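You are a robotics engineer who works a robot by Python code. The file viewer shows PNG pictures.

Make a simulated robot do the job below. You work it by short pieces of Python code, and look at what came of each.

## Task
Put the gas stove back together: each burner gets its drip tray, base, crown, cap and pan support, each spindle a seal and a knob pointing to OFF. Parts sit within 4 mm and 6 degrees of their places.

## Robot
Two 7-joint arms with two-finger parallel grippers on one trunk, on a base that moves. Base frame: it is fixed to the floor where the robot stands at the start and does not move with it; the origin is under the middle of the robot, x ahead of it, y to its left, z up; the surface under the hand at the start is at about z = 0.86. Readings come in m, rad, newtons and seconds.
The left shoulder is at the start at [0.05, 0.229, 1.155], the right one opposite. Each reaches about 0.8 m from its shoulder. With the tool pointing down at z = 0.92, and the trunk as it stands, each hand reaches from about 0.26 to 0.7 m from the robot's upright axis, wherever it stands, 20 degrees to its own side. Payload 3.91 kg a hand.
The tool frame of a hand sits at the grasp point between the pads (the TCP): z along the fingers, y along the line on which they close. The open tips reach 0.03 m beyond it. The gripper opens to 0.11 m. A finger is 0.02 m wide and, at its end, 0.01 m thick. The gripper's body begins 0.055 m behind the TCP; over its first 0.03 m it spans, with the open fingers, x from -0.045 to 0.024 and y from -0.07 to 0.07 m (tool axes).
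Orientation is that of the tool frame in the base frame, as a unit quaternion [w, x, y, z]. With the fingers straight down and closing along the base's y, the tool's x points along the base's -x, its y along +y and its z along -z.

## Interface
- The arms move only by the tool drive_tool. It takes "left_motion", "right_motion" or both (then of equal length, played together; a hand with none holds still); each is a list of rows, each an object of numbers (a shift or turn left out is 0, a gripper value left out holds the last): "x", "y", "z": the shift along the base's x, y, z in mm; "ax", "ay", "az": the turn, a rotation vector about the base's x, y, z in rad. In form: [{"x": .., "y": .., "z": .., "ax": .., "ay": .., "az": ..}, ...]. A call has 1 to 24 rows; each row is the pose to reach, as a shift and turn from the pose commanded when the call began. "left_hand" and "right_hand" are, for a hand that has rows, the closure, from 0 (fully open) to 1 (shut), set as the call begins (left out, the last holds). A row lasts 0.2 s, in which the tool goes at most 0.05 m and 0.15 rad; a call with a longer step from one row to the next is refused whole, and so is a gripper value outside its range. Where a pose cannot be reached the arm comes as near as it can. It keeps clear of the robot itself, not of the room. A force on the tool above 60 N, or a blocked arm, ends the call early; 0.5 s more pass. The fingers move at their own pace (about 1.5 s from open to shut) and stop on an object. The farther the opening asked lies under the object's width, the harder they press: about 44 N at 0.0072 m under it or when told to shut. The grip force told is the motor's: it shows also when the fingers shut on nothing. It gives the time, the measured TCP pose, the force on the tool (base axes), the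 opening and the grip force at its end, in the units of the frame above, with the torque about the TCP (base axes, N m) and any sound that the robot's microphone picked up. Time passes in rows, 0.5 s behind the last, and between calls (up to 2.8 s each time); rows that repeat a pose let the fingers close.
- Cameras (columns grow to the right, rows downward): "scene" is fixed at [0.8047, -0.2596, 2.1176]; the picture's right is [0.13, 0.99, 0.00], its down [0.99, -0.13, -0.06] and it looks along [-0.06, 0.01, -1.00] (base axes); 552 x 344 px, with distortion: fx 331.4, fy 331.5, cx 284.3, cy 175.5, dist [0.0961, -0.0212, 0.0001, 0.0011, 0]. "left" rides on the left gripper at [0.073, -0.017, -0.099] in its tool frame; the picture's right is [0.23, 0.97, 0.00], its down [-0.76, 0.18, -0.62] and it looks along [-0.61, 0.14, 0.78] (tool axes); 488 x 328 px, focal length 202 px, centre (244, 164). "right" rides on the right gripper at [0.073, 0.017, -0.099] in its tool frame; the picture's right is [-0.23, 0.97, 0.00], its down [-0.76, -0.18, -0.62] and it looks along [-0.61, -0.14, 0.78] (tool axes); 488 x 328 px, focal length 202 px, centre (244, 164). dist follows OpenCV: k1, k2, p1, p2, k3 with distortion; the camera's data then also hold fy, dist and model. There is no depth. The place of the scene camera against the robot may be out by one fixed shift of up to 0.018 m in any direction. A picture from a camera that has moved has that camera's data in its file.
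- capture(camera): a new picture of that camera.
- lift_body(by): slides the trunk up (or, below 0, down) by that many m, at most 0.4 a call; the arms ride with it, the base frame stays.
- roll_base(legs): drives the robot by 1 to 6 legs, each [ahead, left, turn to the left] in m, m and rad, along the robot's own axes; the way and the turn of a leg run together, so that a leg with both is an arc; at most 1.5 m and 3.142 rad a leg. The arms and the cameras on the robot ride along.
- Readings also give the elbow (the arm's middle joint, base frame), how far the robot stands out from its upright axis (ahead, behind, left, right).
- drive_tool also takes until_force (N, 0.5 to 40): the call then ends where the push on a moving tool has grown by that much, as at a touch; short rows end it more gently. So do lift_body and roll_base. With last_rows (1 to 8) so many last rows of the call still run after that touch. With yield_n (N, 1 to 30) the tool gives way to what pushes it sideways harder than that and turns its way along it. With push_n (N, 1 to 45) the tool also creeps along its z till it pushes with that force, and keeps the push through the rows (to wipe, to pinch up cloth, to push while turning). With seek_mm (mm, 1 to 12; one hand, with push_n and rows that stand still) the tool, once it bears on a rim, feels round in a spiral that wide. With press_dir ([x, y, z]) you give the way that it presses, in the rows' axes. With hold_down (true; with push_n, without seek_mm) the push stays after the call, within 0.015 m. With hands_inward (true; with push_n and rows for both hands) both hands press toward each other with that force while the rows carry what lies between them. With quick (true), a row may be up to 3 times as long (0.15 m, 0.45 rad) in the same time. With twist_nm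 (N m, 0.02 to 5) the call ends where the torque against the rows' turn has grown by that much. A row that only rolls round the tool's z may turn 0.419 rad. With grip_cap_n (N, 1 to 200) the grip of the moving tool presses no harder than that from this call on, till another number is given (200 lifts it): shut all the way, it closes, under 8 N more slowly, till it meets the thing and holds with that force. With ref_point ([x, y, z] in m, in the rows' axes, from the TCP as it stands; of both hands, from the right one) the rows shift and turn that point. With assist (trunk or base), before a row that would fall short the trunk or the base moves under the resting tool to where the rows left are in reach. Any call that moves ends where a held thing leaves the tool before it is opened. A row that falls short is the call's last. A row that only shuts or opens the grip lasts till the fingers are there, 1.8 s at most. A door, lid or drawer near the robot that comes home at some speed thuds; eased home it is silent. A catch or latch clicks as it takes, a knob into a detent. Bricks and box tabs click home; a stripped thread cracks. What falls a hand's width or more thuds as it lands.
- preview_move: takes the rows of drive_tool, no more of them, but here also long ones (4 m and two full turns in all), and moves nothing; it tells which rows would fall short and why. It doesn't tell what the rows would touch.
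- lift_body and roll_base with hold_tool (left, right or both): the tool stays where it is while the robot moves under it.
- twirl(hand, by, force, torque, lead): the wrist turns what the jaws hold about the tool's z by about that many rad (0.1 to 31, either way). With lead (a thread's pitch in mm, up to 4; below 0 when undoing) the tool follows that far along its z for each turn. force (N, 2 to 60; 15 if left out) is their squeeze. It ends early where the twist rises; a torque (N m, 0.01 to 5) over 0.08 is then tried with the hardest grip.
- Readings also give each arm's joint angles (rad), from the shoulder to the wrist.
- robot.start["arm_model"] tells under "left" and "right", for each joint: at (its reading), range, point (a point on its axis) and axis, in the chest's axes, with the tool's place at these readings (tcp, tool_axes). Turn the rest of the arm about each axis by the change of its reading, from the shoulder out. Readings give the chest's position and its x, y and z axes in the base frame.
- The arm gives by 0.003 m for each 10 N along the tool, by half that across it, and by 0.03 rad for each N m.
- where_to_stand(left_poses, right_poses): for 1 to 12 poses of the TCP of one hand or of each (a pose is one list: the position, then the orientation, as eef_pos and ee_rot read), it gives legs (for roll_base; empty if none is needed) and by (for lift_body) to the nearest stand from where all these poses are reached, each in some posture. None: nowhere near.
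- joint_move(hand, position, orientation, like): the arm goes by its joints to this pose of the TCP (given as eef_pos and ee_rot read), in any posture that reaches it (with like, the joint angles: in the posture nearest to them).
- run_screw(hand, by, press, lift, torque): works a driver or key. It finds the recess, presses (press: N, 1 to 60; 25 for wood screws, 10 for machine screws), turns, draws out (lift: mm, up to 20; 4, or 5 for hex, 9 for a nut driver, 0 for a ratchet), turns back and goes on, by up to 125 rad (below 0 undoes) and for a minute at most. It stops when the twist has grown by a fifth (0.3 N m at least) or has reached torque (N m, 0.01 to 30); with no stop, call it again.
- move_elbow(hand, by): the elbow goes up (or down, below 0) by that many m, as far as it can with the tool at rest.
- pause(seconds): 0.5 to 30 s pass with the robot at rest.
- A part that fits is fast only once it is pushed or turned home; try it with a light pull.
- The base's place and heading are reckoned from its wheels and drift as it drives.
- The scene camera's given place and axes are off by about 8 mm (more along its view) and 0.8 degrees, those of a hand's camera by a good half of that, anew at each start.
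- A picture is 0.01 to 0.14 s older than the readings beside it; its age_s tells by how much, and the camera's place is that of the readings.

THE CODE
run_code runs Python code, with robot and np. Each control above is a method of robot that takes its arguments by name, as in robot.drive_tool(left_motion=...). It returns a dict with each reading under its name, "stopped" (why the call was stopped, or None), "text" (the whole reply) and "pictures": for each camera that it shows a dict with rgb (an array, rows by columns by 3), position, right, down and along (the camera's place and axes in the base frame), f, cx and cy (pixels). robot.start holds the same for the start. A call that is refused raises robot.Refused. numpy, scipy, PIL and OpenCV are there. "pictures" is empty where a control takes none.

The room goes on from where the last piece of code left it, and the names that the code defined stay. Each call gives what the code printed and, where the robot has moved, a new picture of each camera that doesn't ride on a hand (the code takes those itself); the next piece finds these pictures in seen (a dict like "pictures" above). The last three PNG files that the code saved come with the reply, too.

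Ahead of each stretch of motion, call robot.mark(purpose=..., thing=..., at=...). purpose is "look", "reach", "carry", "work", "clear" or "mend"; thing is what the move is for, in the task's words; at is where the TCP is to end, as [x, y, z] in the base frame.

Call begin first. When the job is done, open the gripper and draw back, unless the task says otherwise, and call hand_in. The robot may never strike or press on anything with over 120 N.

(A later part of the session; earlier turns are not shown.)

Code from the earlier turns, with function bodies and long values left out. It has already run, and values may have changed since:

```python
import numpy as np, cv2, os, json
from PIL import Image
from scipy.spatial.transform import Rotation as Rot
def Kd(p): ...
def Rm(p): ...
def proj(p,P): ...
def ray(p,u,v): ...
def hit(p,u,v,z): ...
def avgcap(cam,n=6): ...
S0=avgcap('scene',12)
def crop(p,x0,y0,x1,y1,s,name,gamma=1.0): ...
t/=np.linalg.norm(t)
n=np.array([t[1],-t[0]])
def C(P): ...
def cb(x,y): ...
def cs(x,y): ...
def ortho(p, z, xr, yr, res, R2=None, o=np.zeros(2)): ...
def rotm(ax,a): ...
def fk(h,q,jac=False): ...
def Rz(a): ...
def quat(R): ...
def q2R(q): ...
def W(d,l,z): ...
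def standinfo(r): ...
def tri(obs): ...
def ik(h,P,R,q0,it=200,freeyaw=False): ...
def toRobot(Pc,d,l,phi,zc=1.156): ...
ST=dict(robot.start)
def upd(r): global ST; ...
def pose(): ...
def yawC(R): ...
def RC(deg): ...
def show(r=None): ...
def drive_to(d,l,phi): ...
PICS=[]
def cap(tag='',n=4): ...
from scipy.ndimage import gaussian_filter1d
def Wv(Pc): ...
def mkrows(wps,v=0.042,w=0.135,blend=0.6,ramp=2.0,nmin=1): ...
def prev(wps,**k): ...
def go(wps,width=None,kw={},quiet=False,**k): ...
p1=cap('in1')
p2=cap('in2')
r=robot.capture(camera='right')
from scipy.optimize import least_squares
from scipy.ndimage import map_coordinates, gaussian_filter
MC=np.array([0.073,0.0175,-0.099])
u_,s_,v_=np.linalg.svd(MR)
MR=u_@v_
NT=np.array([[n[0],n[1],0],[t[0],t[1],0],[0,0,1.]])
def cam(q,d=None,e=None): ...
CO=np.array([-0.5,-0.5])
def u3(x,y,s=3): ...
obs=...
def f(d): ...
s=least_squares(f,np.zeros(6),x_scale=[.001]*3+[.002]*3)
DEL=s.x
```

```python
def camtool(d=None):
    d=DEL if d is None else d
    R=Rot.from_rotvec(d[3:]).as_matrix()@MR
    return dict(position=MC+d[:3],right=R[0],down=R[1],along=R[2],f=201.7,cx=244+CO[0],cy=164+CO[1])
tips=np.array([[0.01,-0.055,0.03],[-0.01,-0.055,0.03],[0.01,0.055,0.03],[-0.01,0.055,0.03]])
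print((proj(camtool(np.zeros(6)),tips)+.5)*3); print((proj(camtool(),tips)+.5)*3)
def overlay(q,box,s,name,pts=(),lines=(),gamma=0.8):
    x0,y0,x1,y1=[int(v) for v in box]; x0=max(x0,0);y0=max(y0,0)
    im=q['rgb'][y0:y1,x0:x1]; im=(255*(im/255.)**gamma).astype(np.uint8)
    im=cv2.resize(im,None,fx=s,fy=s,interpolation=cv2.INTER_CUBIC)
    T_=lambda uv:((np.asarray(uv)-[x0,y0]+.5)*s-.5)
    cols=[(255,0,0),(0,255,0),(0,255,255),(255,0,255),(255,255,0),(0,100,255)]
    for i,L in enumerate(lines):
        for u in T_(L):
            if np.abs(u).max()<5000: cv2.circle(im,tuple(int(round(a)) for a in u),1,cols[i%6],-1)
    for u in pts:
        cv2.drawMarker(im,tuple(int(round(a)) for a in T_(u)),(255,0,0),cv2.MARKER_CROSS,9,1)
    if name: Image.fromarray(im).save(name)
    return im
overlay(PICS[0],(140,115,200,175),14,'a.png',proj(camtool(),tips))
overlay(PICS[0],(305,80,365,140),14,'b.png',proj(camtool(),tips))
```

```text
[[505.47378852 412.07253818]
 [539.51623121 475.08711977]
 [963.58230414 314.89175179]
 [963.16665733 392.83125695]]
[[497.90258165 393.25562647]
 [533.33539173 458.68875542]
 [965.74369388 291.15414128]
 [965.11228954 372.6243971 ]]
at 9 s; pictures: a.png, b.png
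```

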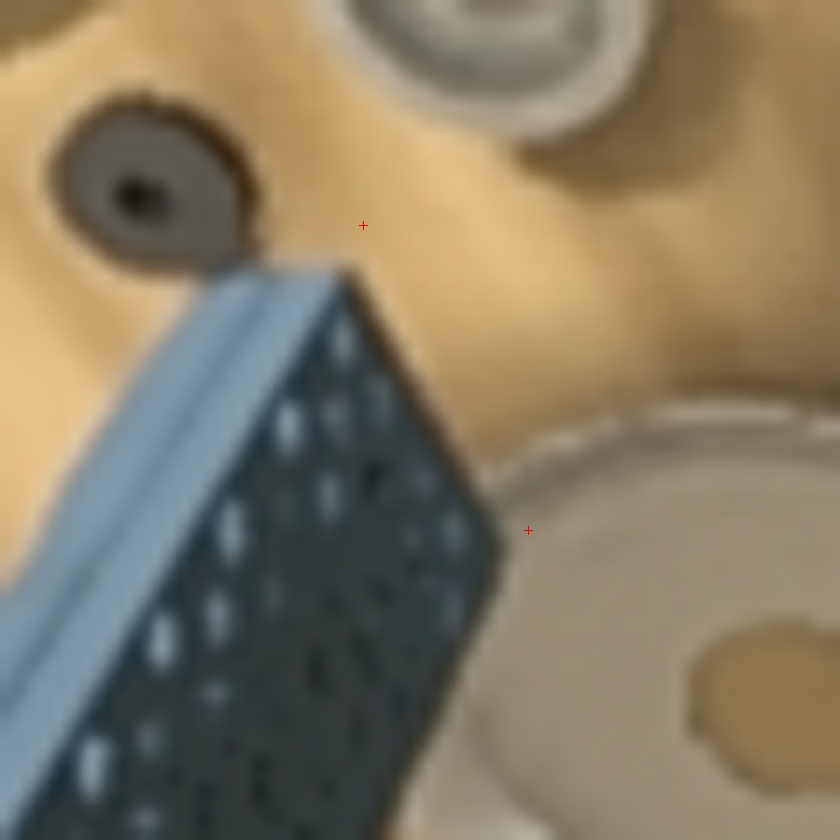

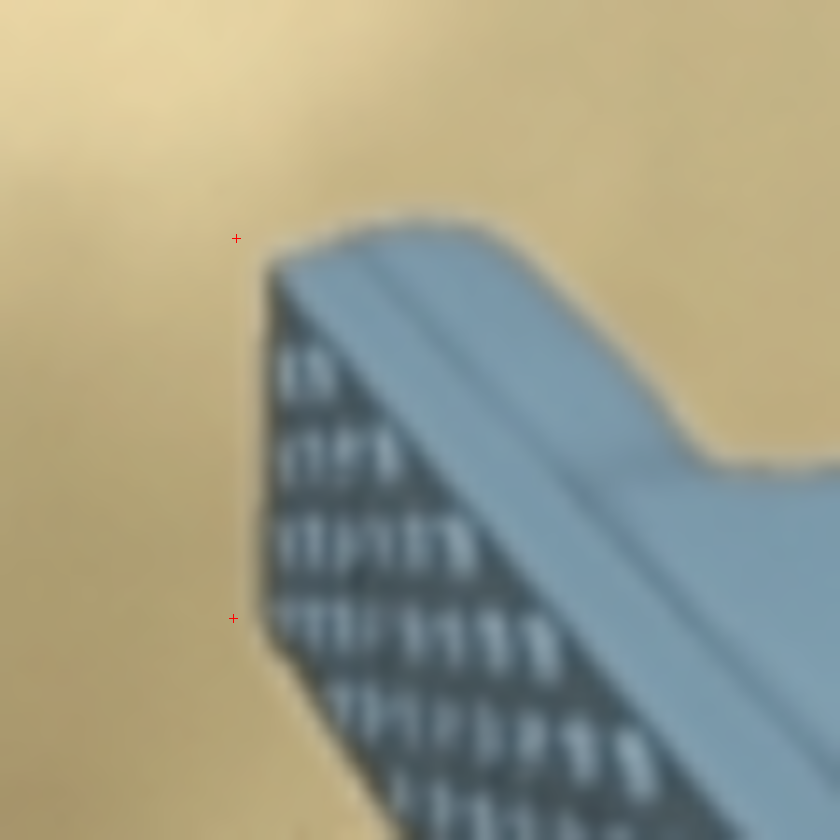

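```python
def circ(c,r,N=72,a0=0,a1=360,ax=None):
    a=np.radians(np.linspace(a0,a1,N,endpoint=(a1-a0<360)))
    D=np.stack([np.cos(a),np.sin(a),0*a],1)
    if ax is not None:
        D=D@Rot.from_rotvec([ax[0],ax[1],0]).as_matrix().T
    return np.asarray(c,float)+r*D
def gmask(q):
    ct=camtool(); m=np.zeros((328,488),np.uint8); w=q['w']/2
    cv2.fillPoly(m,[np.array([[62,245],[76,216],[110,214],[420,166],[436,162],[458,184],[484,228],[487,240],[487,327],[0,327],[30,285]],np.int32)],1)
    for sg in (-1,1):
        for z0,z1,th,hx in [(0.03,0.005,0.010,0.010),(0.008,-0.06,0.017,0.013)]:
            P=np.array([[x,sg*(w+y),z] for x in (-hx,hx) for y in (0,th) for z in (z0,z1)])
            cv2.fillConvexPoly(m,cv2.convexHull(proj(ct,P).round().astype(np.int32)),1)
    return cv2.dilate(m,np.ones((5,5),np.uint8))>0
def snap(q,c,P3,rad=2.5,minc=4,pol=0,mask=None,cen=None):
    """snap projected closed/open curve to strongest edge along normals. returns idx, points, normals, strength"""
    uv=proj(c,P3); tg=np.gradient(uv,axis=0); tg/=np.linalg.norm(tg,axis=1)[:,None]+1e-12
    nr=np.c_[tg[:,1],-tg[:,0]]
    ce=uv.mean(0) if cen is None else proj(c,cen)
    if np.sum((uv-ce)*nr)<0: nr=-nr
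    if 'mask' not in q: q['mask']=gmask(q) if 'w' in q else np.zeros(q['rgb'].shape[:2],bool)
    M=q['mask'] if mask is None else mask
    Hh,Ww=M.shape
    ok=(uv[:,0]>3)&(uv[:,0]<Ww-4)&(uv[:,1]>3)&(uv[:,1]<Hh-4)
    ok[ok]&=~M[uv[ok,1].round().astype(int),uv[ok,0].round().astype(int)]
    ss=np.arange(-rad-1,rad+1.01,0.125)
    if 'f32' not in q: q['f32']=[gaussian_filter(q['rgb'][...,k].astype(float),0.5) for k in range(3)]
    idx=np.where(ok)[0]
    if len(idx)==0: return idx,np.zeros((0,2)),np.zeros((0,2)),np.zeros(0)
    prof=0
    for o in (-0.7,0,0.7):
        S=uv[idx,None,:]+ss[None,:,None]*nr[idx,None,:]+o*tg[idx,None,:]
        prof=prof+np.stack([map_coordinates(ch,[S[...,1],S[...,0]],order=1,mode='nearest') for ch in q['f32']],-1)/3
    g=gaussian_filter1d(prof,4,axis=1,order=1)*8
    G=np.linalg.norm(g,axis=2)/np.sqrt(3) if np.isscalar(pol) and pol==0 else (g@(np.ones(3)*pol/3 if np.isscalar(pol) else np.array(pol)))
    G=G[:,8:-8]; s2=ss[8:-8]
    j=G.argmax(1); st=G.max(1); good=(j>0)&(j<len(s2)-1)&(st>minc)
    return idx[good],(uv[idx]+s2[j][:,None]*nr[idx])[good],nr[idx][good],st[good]
ZB=0.872
CI={'hL':[0.712,0.170,ZB,0.031],'fL':[0.712,0.170,ZB,0.055],'rL':[0.712,0.170,ZB+0.013,0.069],
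    'hS':[0.672,0.497,ZB,0.02],'rS':[0.672,0.497,ZB+0.013,0.069],'hM':[0.875,0.132,ZB,0.025],'rM':[0.875,0.132,ZB+0.013,0.069],
    'bL':[0.722,0.297,ZB+0.02,0.035],'bS':[0.647,0.358,ZB+0.02,0.023],'bM':[0.587,0.073,ZB+0.02,0.028]}
ims=[overlay(q,(0,0,488,200),3,None,lines=[proj(cam(q),circ(v[:3],v[3])) for v in CI.values()]) for q in PICS]
Image.fromarray(np.vstack(ims)).save('a.png')
```

```text
at 9 s; pictures: a.png
```

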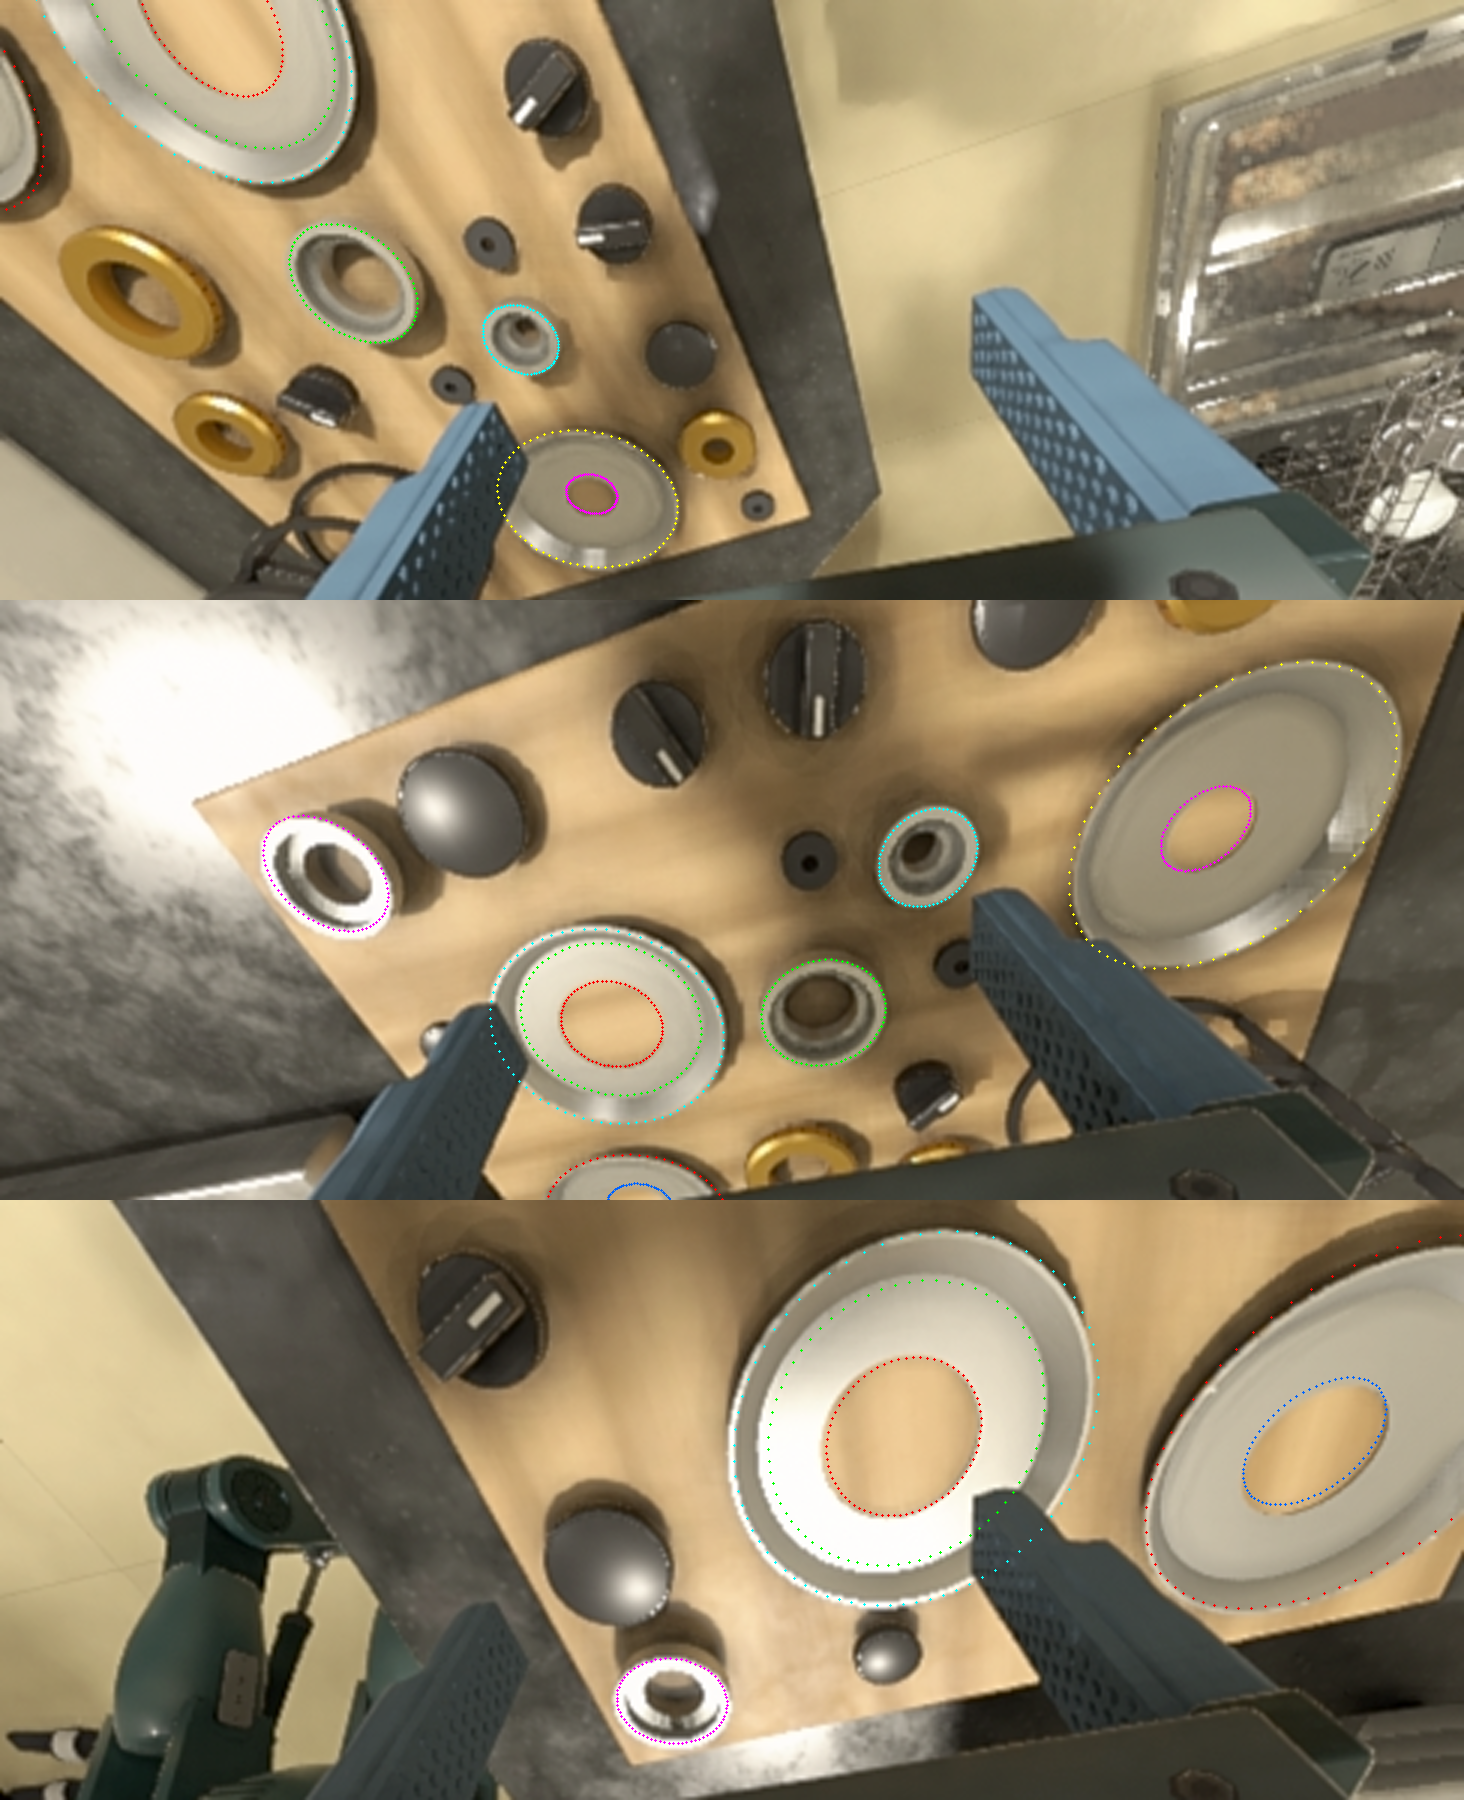

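```python
PAR=dict(tLx=.712,tLy=.170,tSx=.672,tSy=.499,tMx=.875,tMy=.130,zf=.872,zr=.885,rr=.069,rf=.0565,hL=.0315,hS=.02,hM=.025,
         bLx=.722,bLy=.297,bSx=.647,bSy=.358,bMx=.587,bMy=.073,zb=.892,rbL=.035,rbS=.023,rbM=.029,tipz=0.03,tipx=0.01,tipw=0.055)
WOOD=(-0.3,-0.3,0.6)  # gradient from wood to grey, outward
FE=[(('tLx','tLy','zf','hL'),(-.5,0,.5),[0,1,2]),(('tSx','tSy','zf','hS'),(-.5,0,.5),[0,1]),(('tMx','tMy','zf','hM'),(-.5,0,.5),[2]),
    (('tLx','tLy','zf','rf'),-1,[2]),(('tLx','tLy','zr','rr'),(0,0,-1),[0,1,2]),(('tSx','tSy','zr','rr'),(0,0,-1),[0,1]),(('tMx','tMy','zr','rr'),(0,0,-1),[0,1,2]),
    (('bLx','bLy','zb','rbL'),(0,0,-1),[0,1]),(('bSx','bSy','zb','rbS'),(0,0,-1),[0,1]),(('bMx','bMy','zb','rbM'),(0,0,-1),[1,2])]
tipuv=np.array([u3(346,266,14)+[140,115],u3(505,545,14)+[140,115],u3(268,264,14)+[305,80],u3(259,622,14)+[305,80]])
def BA(FE,PAR,pics,rads=(3.5,2,1.5),pts=None,fixcam=False,sig=(0.0003,0.0012),fix=()):
    global DEL
    keys=[k for k in PAR if k not in fix]; npic=len(pics)
    x=np.r_[DEL,np.concatenate([PICS[i].get('e',np.zeros(6)) for i in pics]),[PAR[k] for k in keys]]
    def un(x):
        Pp=dict(PAR); Pp.update(zip(keys,x[6+6*npic:]))
        return (DEL if fixcam else x[:6]),{i:x[6+6*j:12+6*j] for j,i in enumerate(pics)},Pp
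    for rad in rads:
        d,E,Pp=un(x); OB=[]
        for ks,pol,ii in FE:
            for i in ii:
                v=[Pp[k] for k in ks]; idx,pt,nr,st=snap(PICS[i],cam(PICS[i],d,E[i]),circ(v[:3],v[3]),rad,pol=pol)
                if len(idx): OB.append((ks,i,idx,pt,nr))
        def f(x):
            d,E,Pp=un(x); cs_={i:cam(PICS[i],d,E[i]) for i in pics}; out=[]
            for ks,i,idx,pt,nr in OB:
                v=[Pp[k] for k in ks]; e=np.sum((proj(cs_[i],circ(v[:3],v[3])[idx])-pt)*nr,1)
                out.append(np.sign(e)*np.sqrt(np.log1p((e/0.3)**2))*0.4)
            if pts:
                for k,o in pts.items():
                    ob=[(cs_[i],uv) for i,uv in o.items()]; X,_=tri(ob)
                    for c,uv in ob: out.append((proj(c,X)-uv)/0.5)
            if 'tipz' in Pp:
                tp=np.array([[a*Pp['tipx'],b*Pp['tipw'],Pp['tipz']] for b in (-1,1) for a in (1,-1)])
                out.append((proj(camtool(d),tp)-tipuv).ravel()/0.4); out.append([(Pp['tipz']-.03)/.002,(Pp['tipx']-.01)/.001,(Pp['tipw']-.055)/.0005])
            out+= [x[:3]/0.004,x[3:6]/0.007]+[np.r_[e[:3]/sig[0],e[3:]/sig[1]] for e in E.values()]
            return np.concatenate(out)
        s=least_squares(f,x,x_scale=0.001,max_nfev=25); x=s.x
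    d,E,Pp=un(x); PAR.update(Pp)
    if not fixcam: DEL=d
    for i in pics: PICS[i]['e']=E[i]
    sd=np.sqrt(np.diag(np.linalg.pinv(s.jac.T@s.jac)))
    print('cost',round(s.cost,1),len(s.fun),'DEL',(DEL*1e3).round(2),'sd',(sd[:6]*1e3).round(2))
    print({k:(round(PAR[k]*1e3,1),round(sd[6+6*npic+j]*1e3,1)) for j,k in enumerate(keys)})
    print({i:(E[i]*1e3).round(1).tolist() for i in pics})
    return OB
np.set_printoptions(legacy='1.25',suppress=True,linewidth=160)
PTS={k:{i:u3(*uv) for i,uv in obs[k].items()} for k in ['seal1','cFR','k1']}
OB=BA(FE,PAR,[0,1,2],pts=PTS)
def showFE(FE,PAR,pics,name='a.png',box=(0,0,488,200),s=3):
    ims=[overlay(PICS[i],box,s,None,lines=[proj(cam(PICS[i]),circ([PAR[k] for k in ks[:3]],PAR[ks[3]])) for ks,_,ii in FE]) for i in pics]
    Image.fromarray(np.vstack(ims)).save(name)
showFE(FE,PAR,[0,1,2])
showFE(FE,PAR,[2],'b.png',(230,0,488,150),6)
```

```text
cost 41.4 1203 DEL [-5.16 -0.62  2.24  2.9   0.36 -2.75] sd [0.48 0.34 1.87 1.56 2.06 1.92]
{'tLx': (709.5, 0.6), 'tLy': (170.8, 0.6), 'tSx': (671.4, 1.0), 'tSy': (497.2, 1.0), 'tMx': (873.6, 1.3), 'tMy': (129.2, 1.1), 'zf': (872.6, 2.2), 'zr': (884.5, 2.2), 'rr': (69.1, 0.3), 'rf': (57.0, 0.3), 'hL': (31.2, 0.2), 'hS': (19.1, 0.2), 'hM': (25.2, 0.2), 'bLx': (719.9, 0.8), 'bLy': (295.8, 0.5), 'bSx': (644.5, 0.6), 'bSy': (356.3, 0.5), 'bMx': (588.1, 0.5), 'bMy': (75.3, 0.9), 'zb': (894.8, 2.2), 'rbL': (35.0, 0.2), 'rbS': (23.2, 0.1), 'rbM': (29.4, 0.2), 'tipz': (29.4, 1.8), 'tipx': (9.2, 0.2), 'tipw': (55.3, 0.3)}
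{0: [0.1, 0.0, -0.0, 0.6, -0.4, 0.2], 1: [-0.1, -0.1, 0.1, -0.4, 0.4, -0.0], 2: [0.1, 0.0, -0.0, 0.5, -0.4, -0.3]}
at 9 s; pictures: a.png, b.png
```

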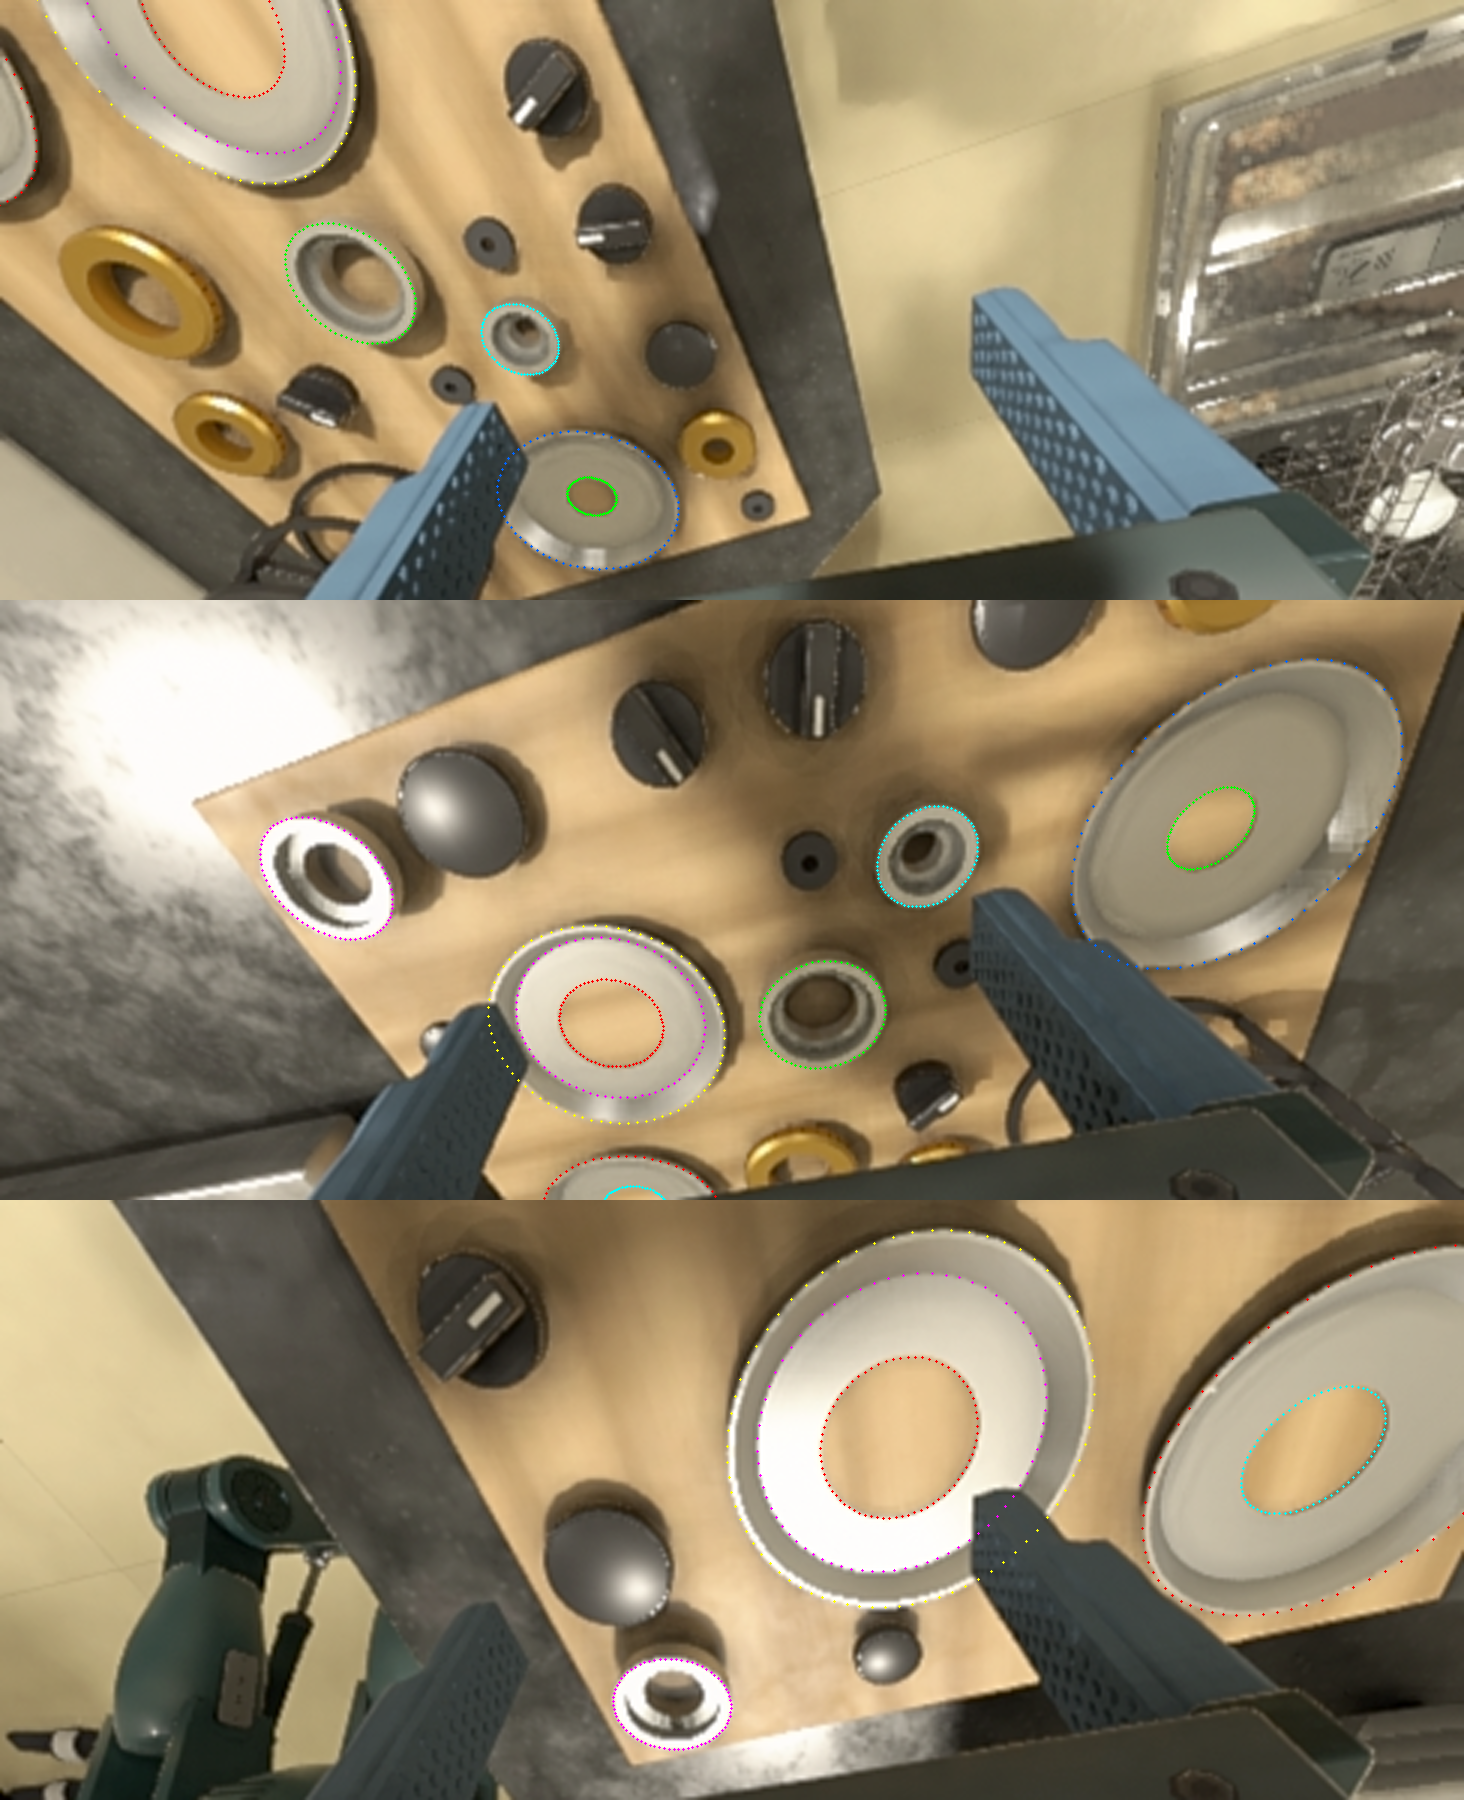

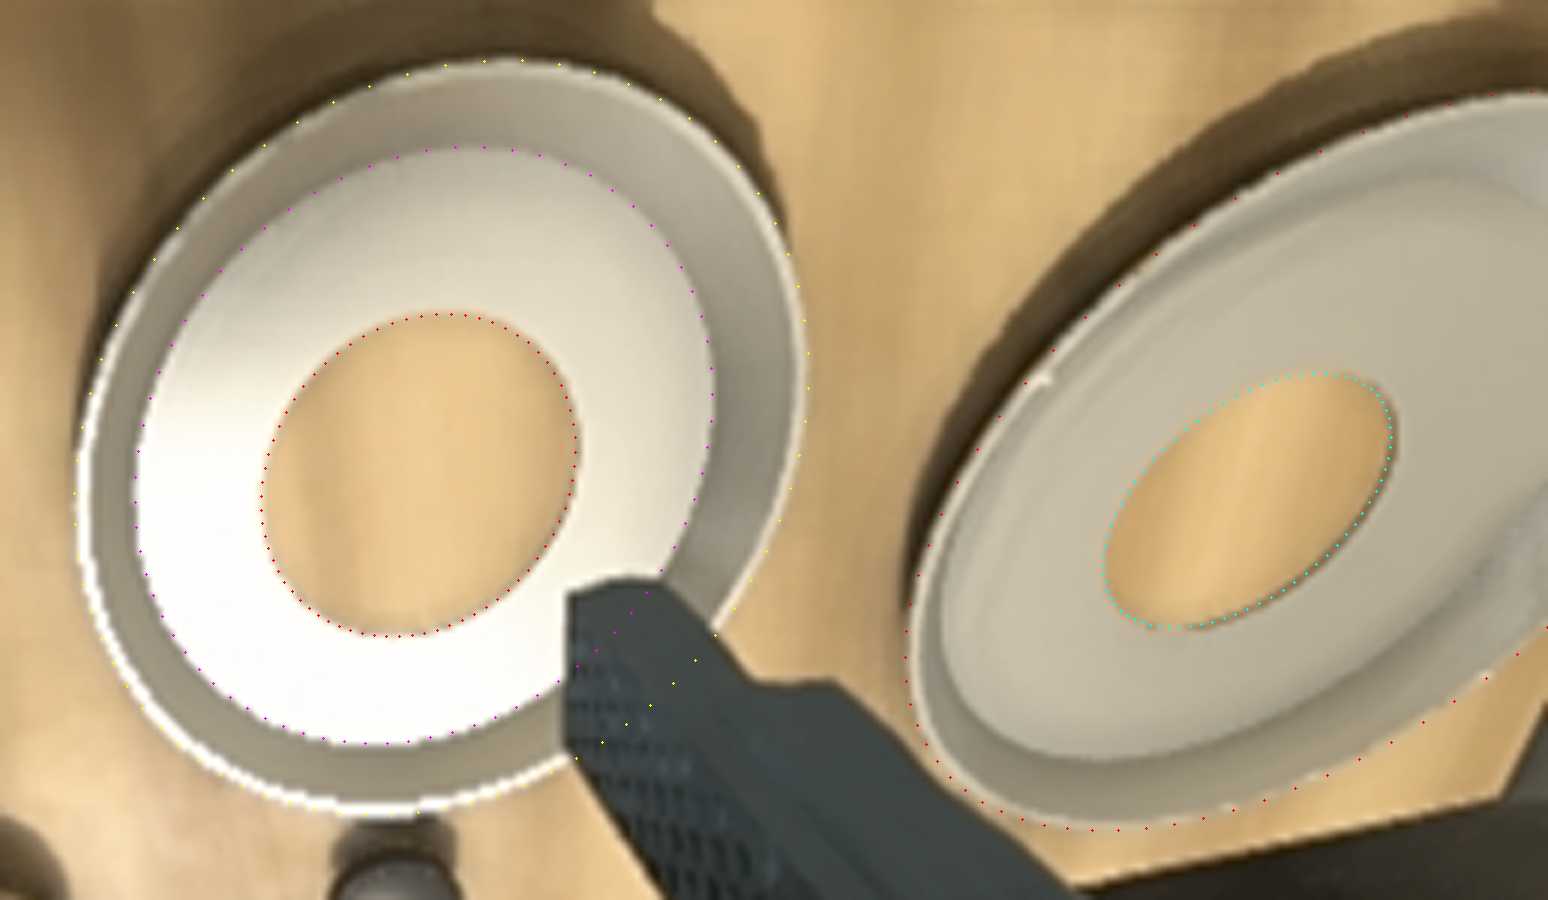

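```python
ct=camtool()
def hitplane(c,uv,ax,val):
    r=ray(c,*uv); return c['position']+r*(val-c['position'][ax])/r[ax]
for uv in [(230,672),(1255,507),(105,850),(1440,687),(1367,555),(1300,493),(1464,760),(0,975)]:
    print(uv,hitplane(ct,u3(*uv),0,0.024).round(4))
def RT(dirdeg,tilt):
    """hand leaning outward; dirdeg = direction (counter frame) in which the tool's y points horizontally"""
    th=np.radians(tilt); a=np.radians(dirdeg)
    u=np.array([np.cos(a),np.sin(a),0]); up=np.array([0,0,1.])
    y=np.cos(th)*u+np.sin(th)*up; z=np.sin(th)*u-np.cos(th)*up
    return NT.T@np.c_[np.cross(y,z),y,z]
def traypose(cx,cy,zb,dirdeg,tilt,back=0.0,h=0.008):
    R=RT(dirdeg,tilt); a=np.radians(dirdeg); r=0.058+(h-0.0012)*10/12
    tip=np.array([cx-r*np.cos(a),cy-r*np.sin(a),zb+h])
    return tip-(0.03+back)*(NT@R[:,2]),R
for dd in [0,-10,-20]:
    a=traypose(.7095,.1708,.8714,dd,38,0.035); b=traypose(.7095,.1708,.8714,dd,38)
    print(a[0].round(3)); prev([a,b])
```

```text
(230, 672) [ 0.024  -0.0514 -0.0565]
(1255, 507) [ 0.024   0.0536 -0.0563]
(105, 850) [ 0.024  -0.0503 -0.075 ]
(1440, 687) [ 0.024   0.0535 -0.0742]
(1367, 555) [ 0.024   0.0574 -0.0631]
(1300, 493) [ 0.024   0.0577 -0.0555]
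(1464, 760) [ 0.024   0.0511 -0.0787]
(0, 975) [ 0.024  -0.0515 -0.0838]
[0.606 0.171 0.931]
8 rows: right hand would fall short: row 6 (row 6: joint 4 at its end (1 is at the shoulder); short by 0.021 m and 0.122 rad; another posture of the arm reaches the last pose; with assist the robot looks for a place from which the rows are in reach)
[0.607 0.189 0.931]
8 rows: every row is in reach
[0.612 0.206 0.931]
8 rows: every row is in reach
at 9 s; pictures: scene
```

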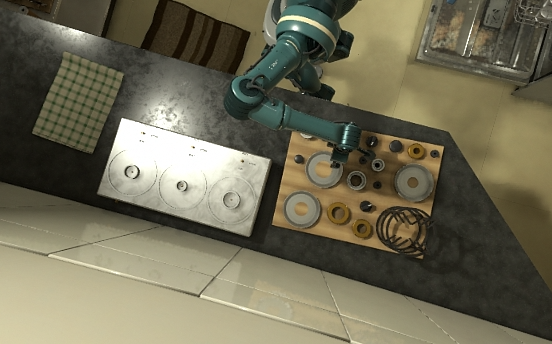

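```python
a=traypose(.7095,.1708,.8714,-15,38,0.033)
go([a],width=0.010,nmin=11)
p=cap('trayL pre'); i3=len(PICS)-1
FE3=[(('tLx','tLy','zf','hL'),(-.5,0,.5),[0,1,2,3]),(('tSx','tSy','zf','hS'),(-.5,0,.5),[0,1]),(('tMx','tMy','zf','hM'),(-.5,0,.5),[2]),
    (('tLx','tLy','zf','rf'),-1,[2]),(('tLx','tLy','zr','rr'),(0,0,-1),[0,1,2,3]),(('tSx','tSy','zr','rr'),(0,0,-1),[0,1]),(('tMx','tMy','zr','rr'),(0,0,-1),[0,1,2]),
    (('bLx','bLy','zb','rbL'),(0,0,-1),[0,1]),(('bSx','bSy','zb','rbS'),(0,0,-1),[0,1]),(('bMx','bMy','zb','rbM'),(0,0,-1),[1,2])]
showFE(FE3,PAR,[3],box=(0,0,488,240))
```

```text
t 11.9 stop None C [0.6101 0.1978 0.9305] yaw -105.1 tilt [34.07 -9.14] F [0.5, -0.3, -0.3] T [0.0, 0.01, 0.0] w 0.0101 0.1 q [-0.562, 2.192, 0.007, 2.377, -1.861, 1.396, 1.307]
at 12 s; pictures: scene, a.png
```

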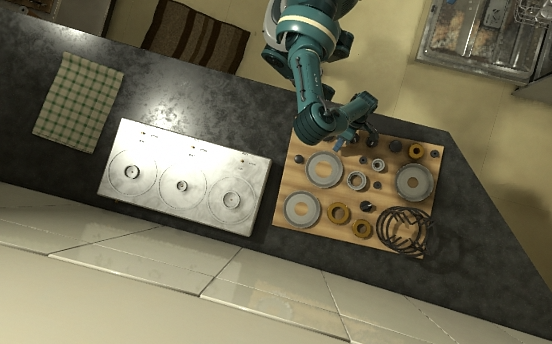

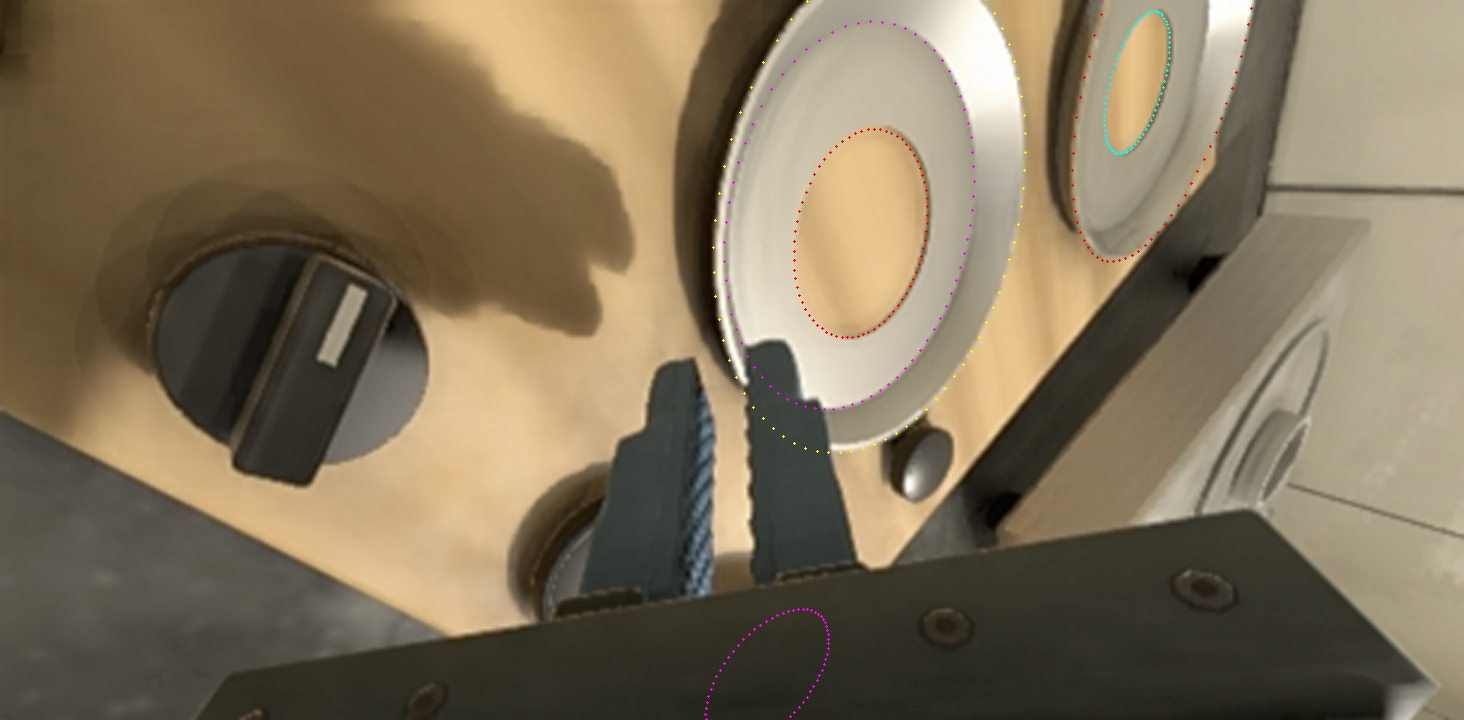

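```python
FE3[2]=(('tMx','tMy','zf','hM'),(-.5,0,.5),[2,3]); FE3[6]=(('tMx','tMy','zr','rr'),(0,0,-1),[0,1,2,3])
PTS['k1'][3]=u3(342,324)
OB=BA(FE3,PAR,[0,1,2,3],rads=(2,1.5),pts=PTS)
print(tri([(cam(PICS[i]),uv) for i,uv in PTS['k1'].items()]),tri([(cam(PICS[i]),uv) for i,uv in PTS['cFR'].items()]))
overlay(PICS[3],(370,60,480,190),9,'a.png',gamma=1.3)
w=0.005
overlay(PICS[3],(190,90,300,200),9,'b.png',proj(camtool(),np.array([[a*0.0092,b*(w+th),PAR['tipz']] for b in (-1,1) for a in (1,) for th in (0,0.01)])))
print(tri([(cam(PICS[3]),u3(1370,221)),(dict(S0,position=NT@S0['position'],right=NT@S0['right'],down=NT@S0['down'],along=NT@S0['along']),cs(1316,1054))]))
```

```text
cost 56.7 1433 DEL [-5.19 -0.69  1.64  2.73 -0.01 -2.66] sd [0.4  0.31 0.76 1.41 1.8  1.8 ]
{'tLx': (709.5, 0.4), 'tLy': (171.0, 0.5), 'tSx': (671.3, 0.8), 'tSy': (497.2, 0.7), 'tMx': (873.4, 0.9), 'tMy': (129.5, 0.9), 'zf': (873.3, 0.8), 'zr': (885.3, 0.8), 'rr': (69.1, 0.2), 'rf': (56.9, 0.2), 'hL': (31.2, 0.1), 'hS': (19.1, 0.2), 'hM': (25.0, 0.1), 'bLx': (719.9, 0.8), 'bLy': (295.9, 0.5), 'bSx': (644.5, 0.6), 'bSy': (356.4, 0.4), 'bMx': (588.2, 0.5), 'bMy': (75.4, 0.8), 'zb': (895.5, 1.1), 'rbL': (35.0, 0.2), 'rbS': (23.2, 0.1), 'rbM': (29.4, 0.2), 'tipz': (28.8, 0.8), 'tipx': (9.2, 0.2), 'tipw': (55.3, 0.3)}
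{0: [0.1, 0.0, 0.0, 0.6, -0.5, 0.2], 1: [-0.1, -0.1, 0.0, -0.4, 0.3, 0.1], 2: [0.1, 0.1, -0.1, 0.8, -0.3, -0.3], 3: [-0.0, -0.0, 0.0, -0.2, -0.2, -0.1]}
(array([0.57838588, 0.25145541, 0.90094806]), [array([-0.2, -0.4]), array([ 0.2, -0. ]), array([-0.2, -0.2]), array([ 0. , -0.2])]) (array([0.54419371, 0.01610431, 0.86885176]), [array([-0.8,  0.4]), array([-0.2, -0.6])])
(array([ 1.01234307, -0.01707589,  0.93360354]), [array([ 2.3, -4.6]), array([-1.3, -1.6])])
at 12 s; pictures: a.png, b.png
```

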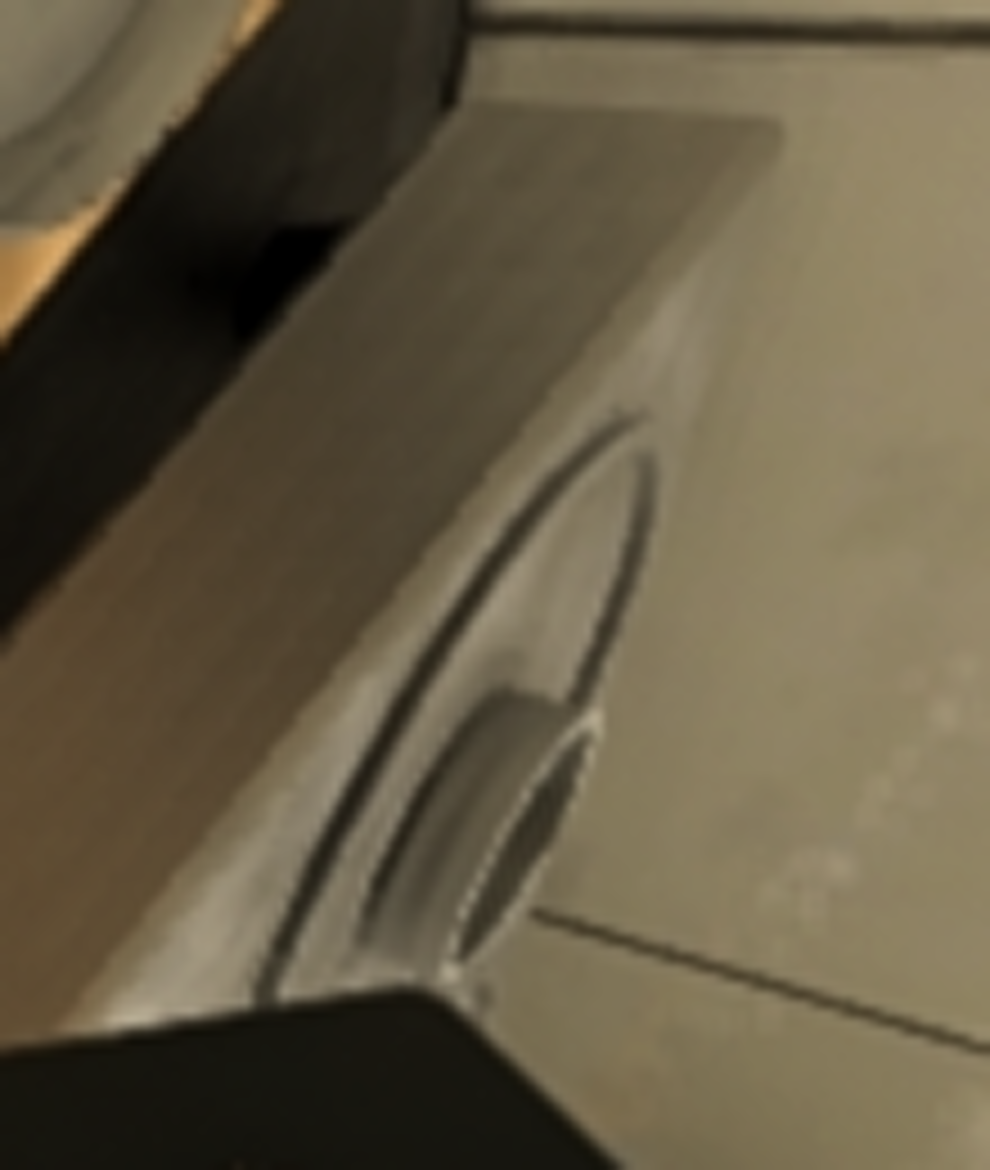

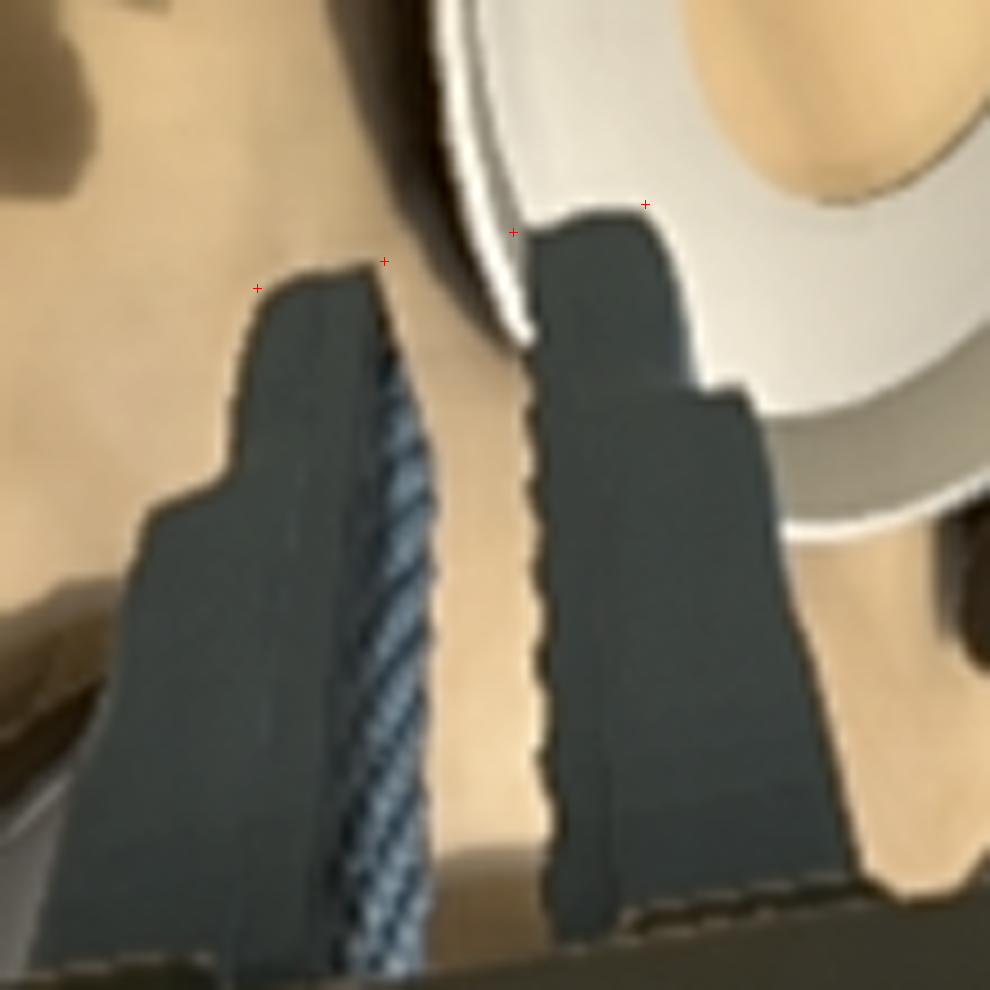

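```python
ZB=0.872
b=traypose(PAR['tLx'],PAR['tLy'],ZB,-15,38,0.0,h=0.0058); print(b[0].round(4))
r=go([b],width=0.007,kw=dict(until_force=2.5),v=0.01)
p=cap('trayL at'); showFE(FE3,PAR,[len(PICS)-1],box=(150,0,400,200),s=5)
```

```text
[0.6319 0.1918 0.9014]
t 14.2 stop stopped in row 6 (right hand): the force on the tool changed by as much as was asked; the commanded pose now lies on the row's line, as far along as the tool got C [0.631  0.1914 0.9039] yaw -105.1 tilt [34.07 -9.14] F [0.3, -0.5, 0.1] T [-0.02, -0.01, -0.02] w 0.006 0.5 q [-0.609, 2.145, -0.059, 2.33, -1.969, 1.349, 1.304]
at 14 s; pictures: scene, a.png
```

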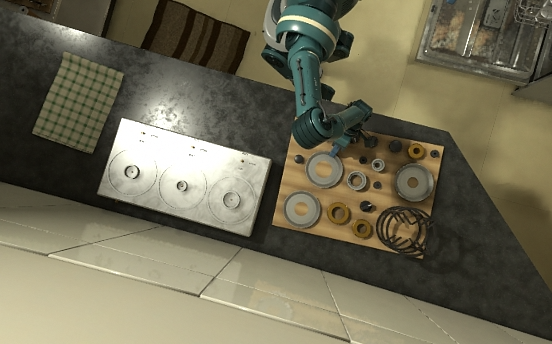

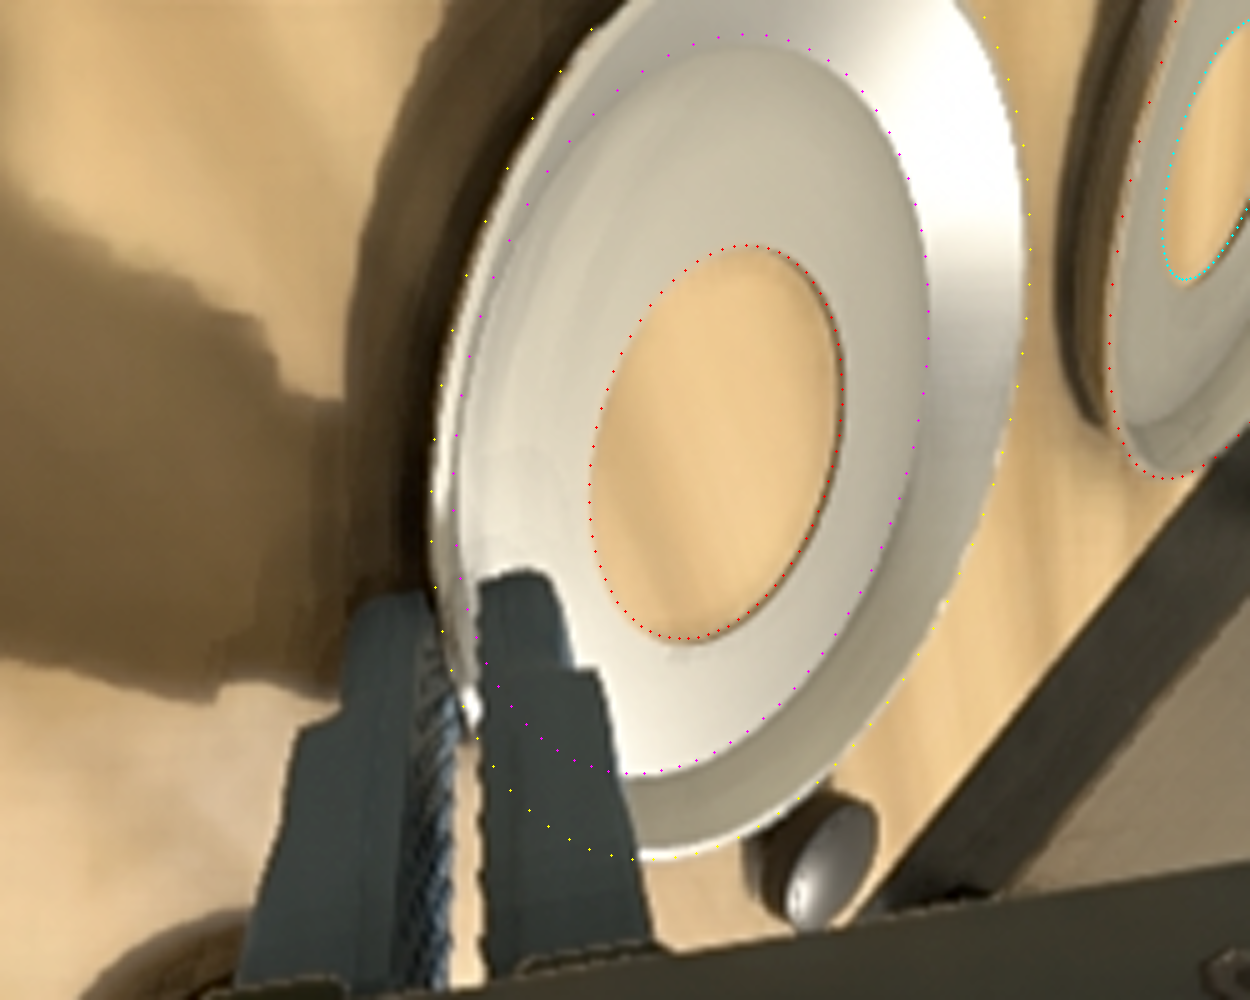

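```python
def PC(): return C(pose()[0])
def shut(width=0.0,capn=None,rows=1):
    kw={} if capn is None else dict(grip_cap_n=capn)
    r=upd(robot.drive_tool(right_motion=[dict(x=0,y=0,z=0)]*rows,right_hand=float(np.clip(1-width/0.11,0,1)),**kw)); show(); return r
R=RT(-15,38); zt=NT@R[:,2]
go([(PC()+0.0018*zt,R)],width=0.003,nmin=3)
shut()
p=cap('trayL shut'); im1=overlay(p,(180,0,400,200),4,None,lines=[proj(cam(p),circ([PAR['tLx'],PAR['tLy'],PAR['zr']],PAR['rr']))])
Image.fromarray(im1).save('a.png')
```

```text
t 15.4 stop None C [0.6313 0.191  0.9038] yaw -105.2 tilt [34.01 -9.37] F [1.1, 0.9, 3.3] T [-0.02, -0.12, -0.03] w 0.0048 6.9 q [-0.613, 2.147, -0.058, 2.328, -1.965, 1.353, 1.302]
t 20.6 stop None C [0.6313 0.191  0.9038] yaw -105.2 tilt [34.01 -9.37] F [0.0, 0.7, 2.1] T [-0.04, -0.12, -0.02] w 0.0048 6.5 q [-0.613, 2.145, -0.058, 2.328, -1.967, 1.353, 1.302]
at 21 s; pictures: scene, a.png
```

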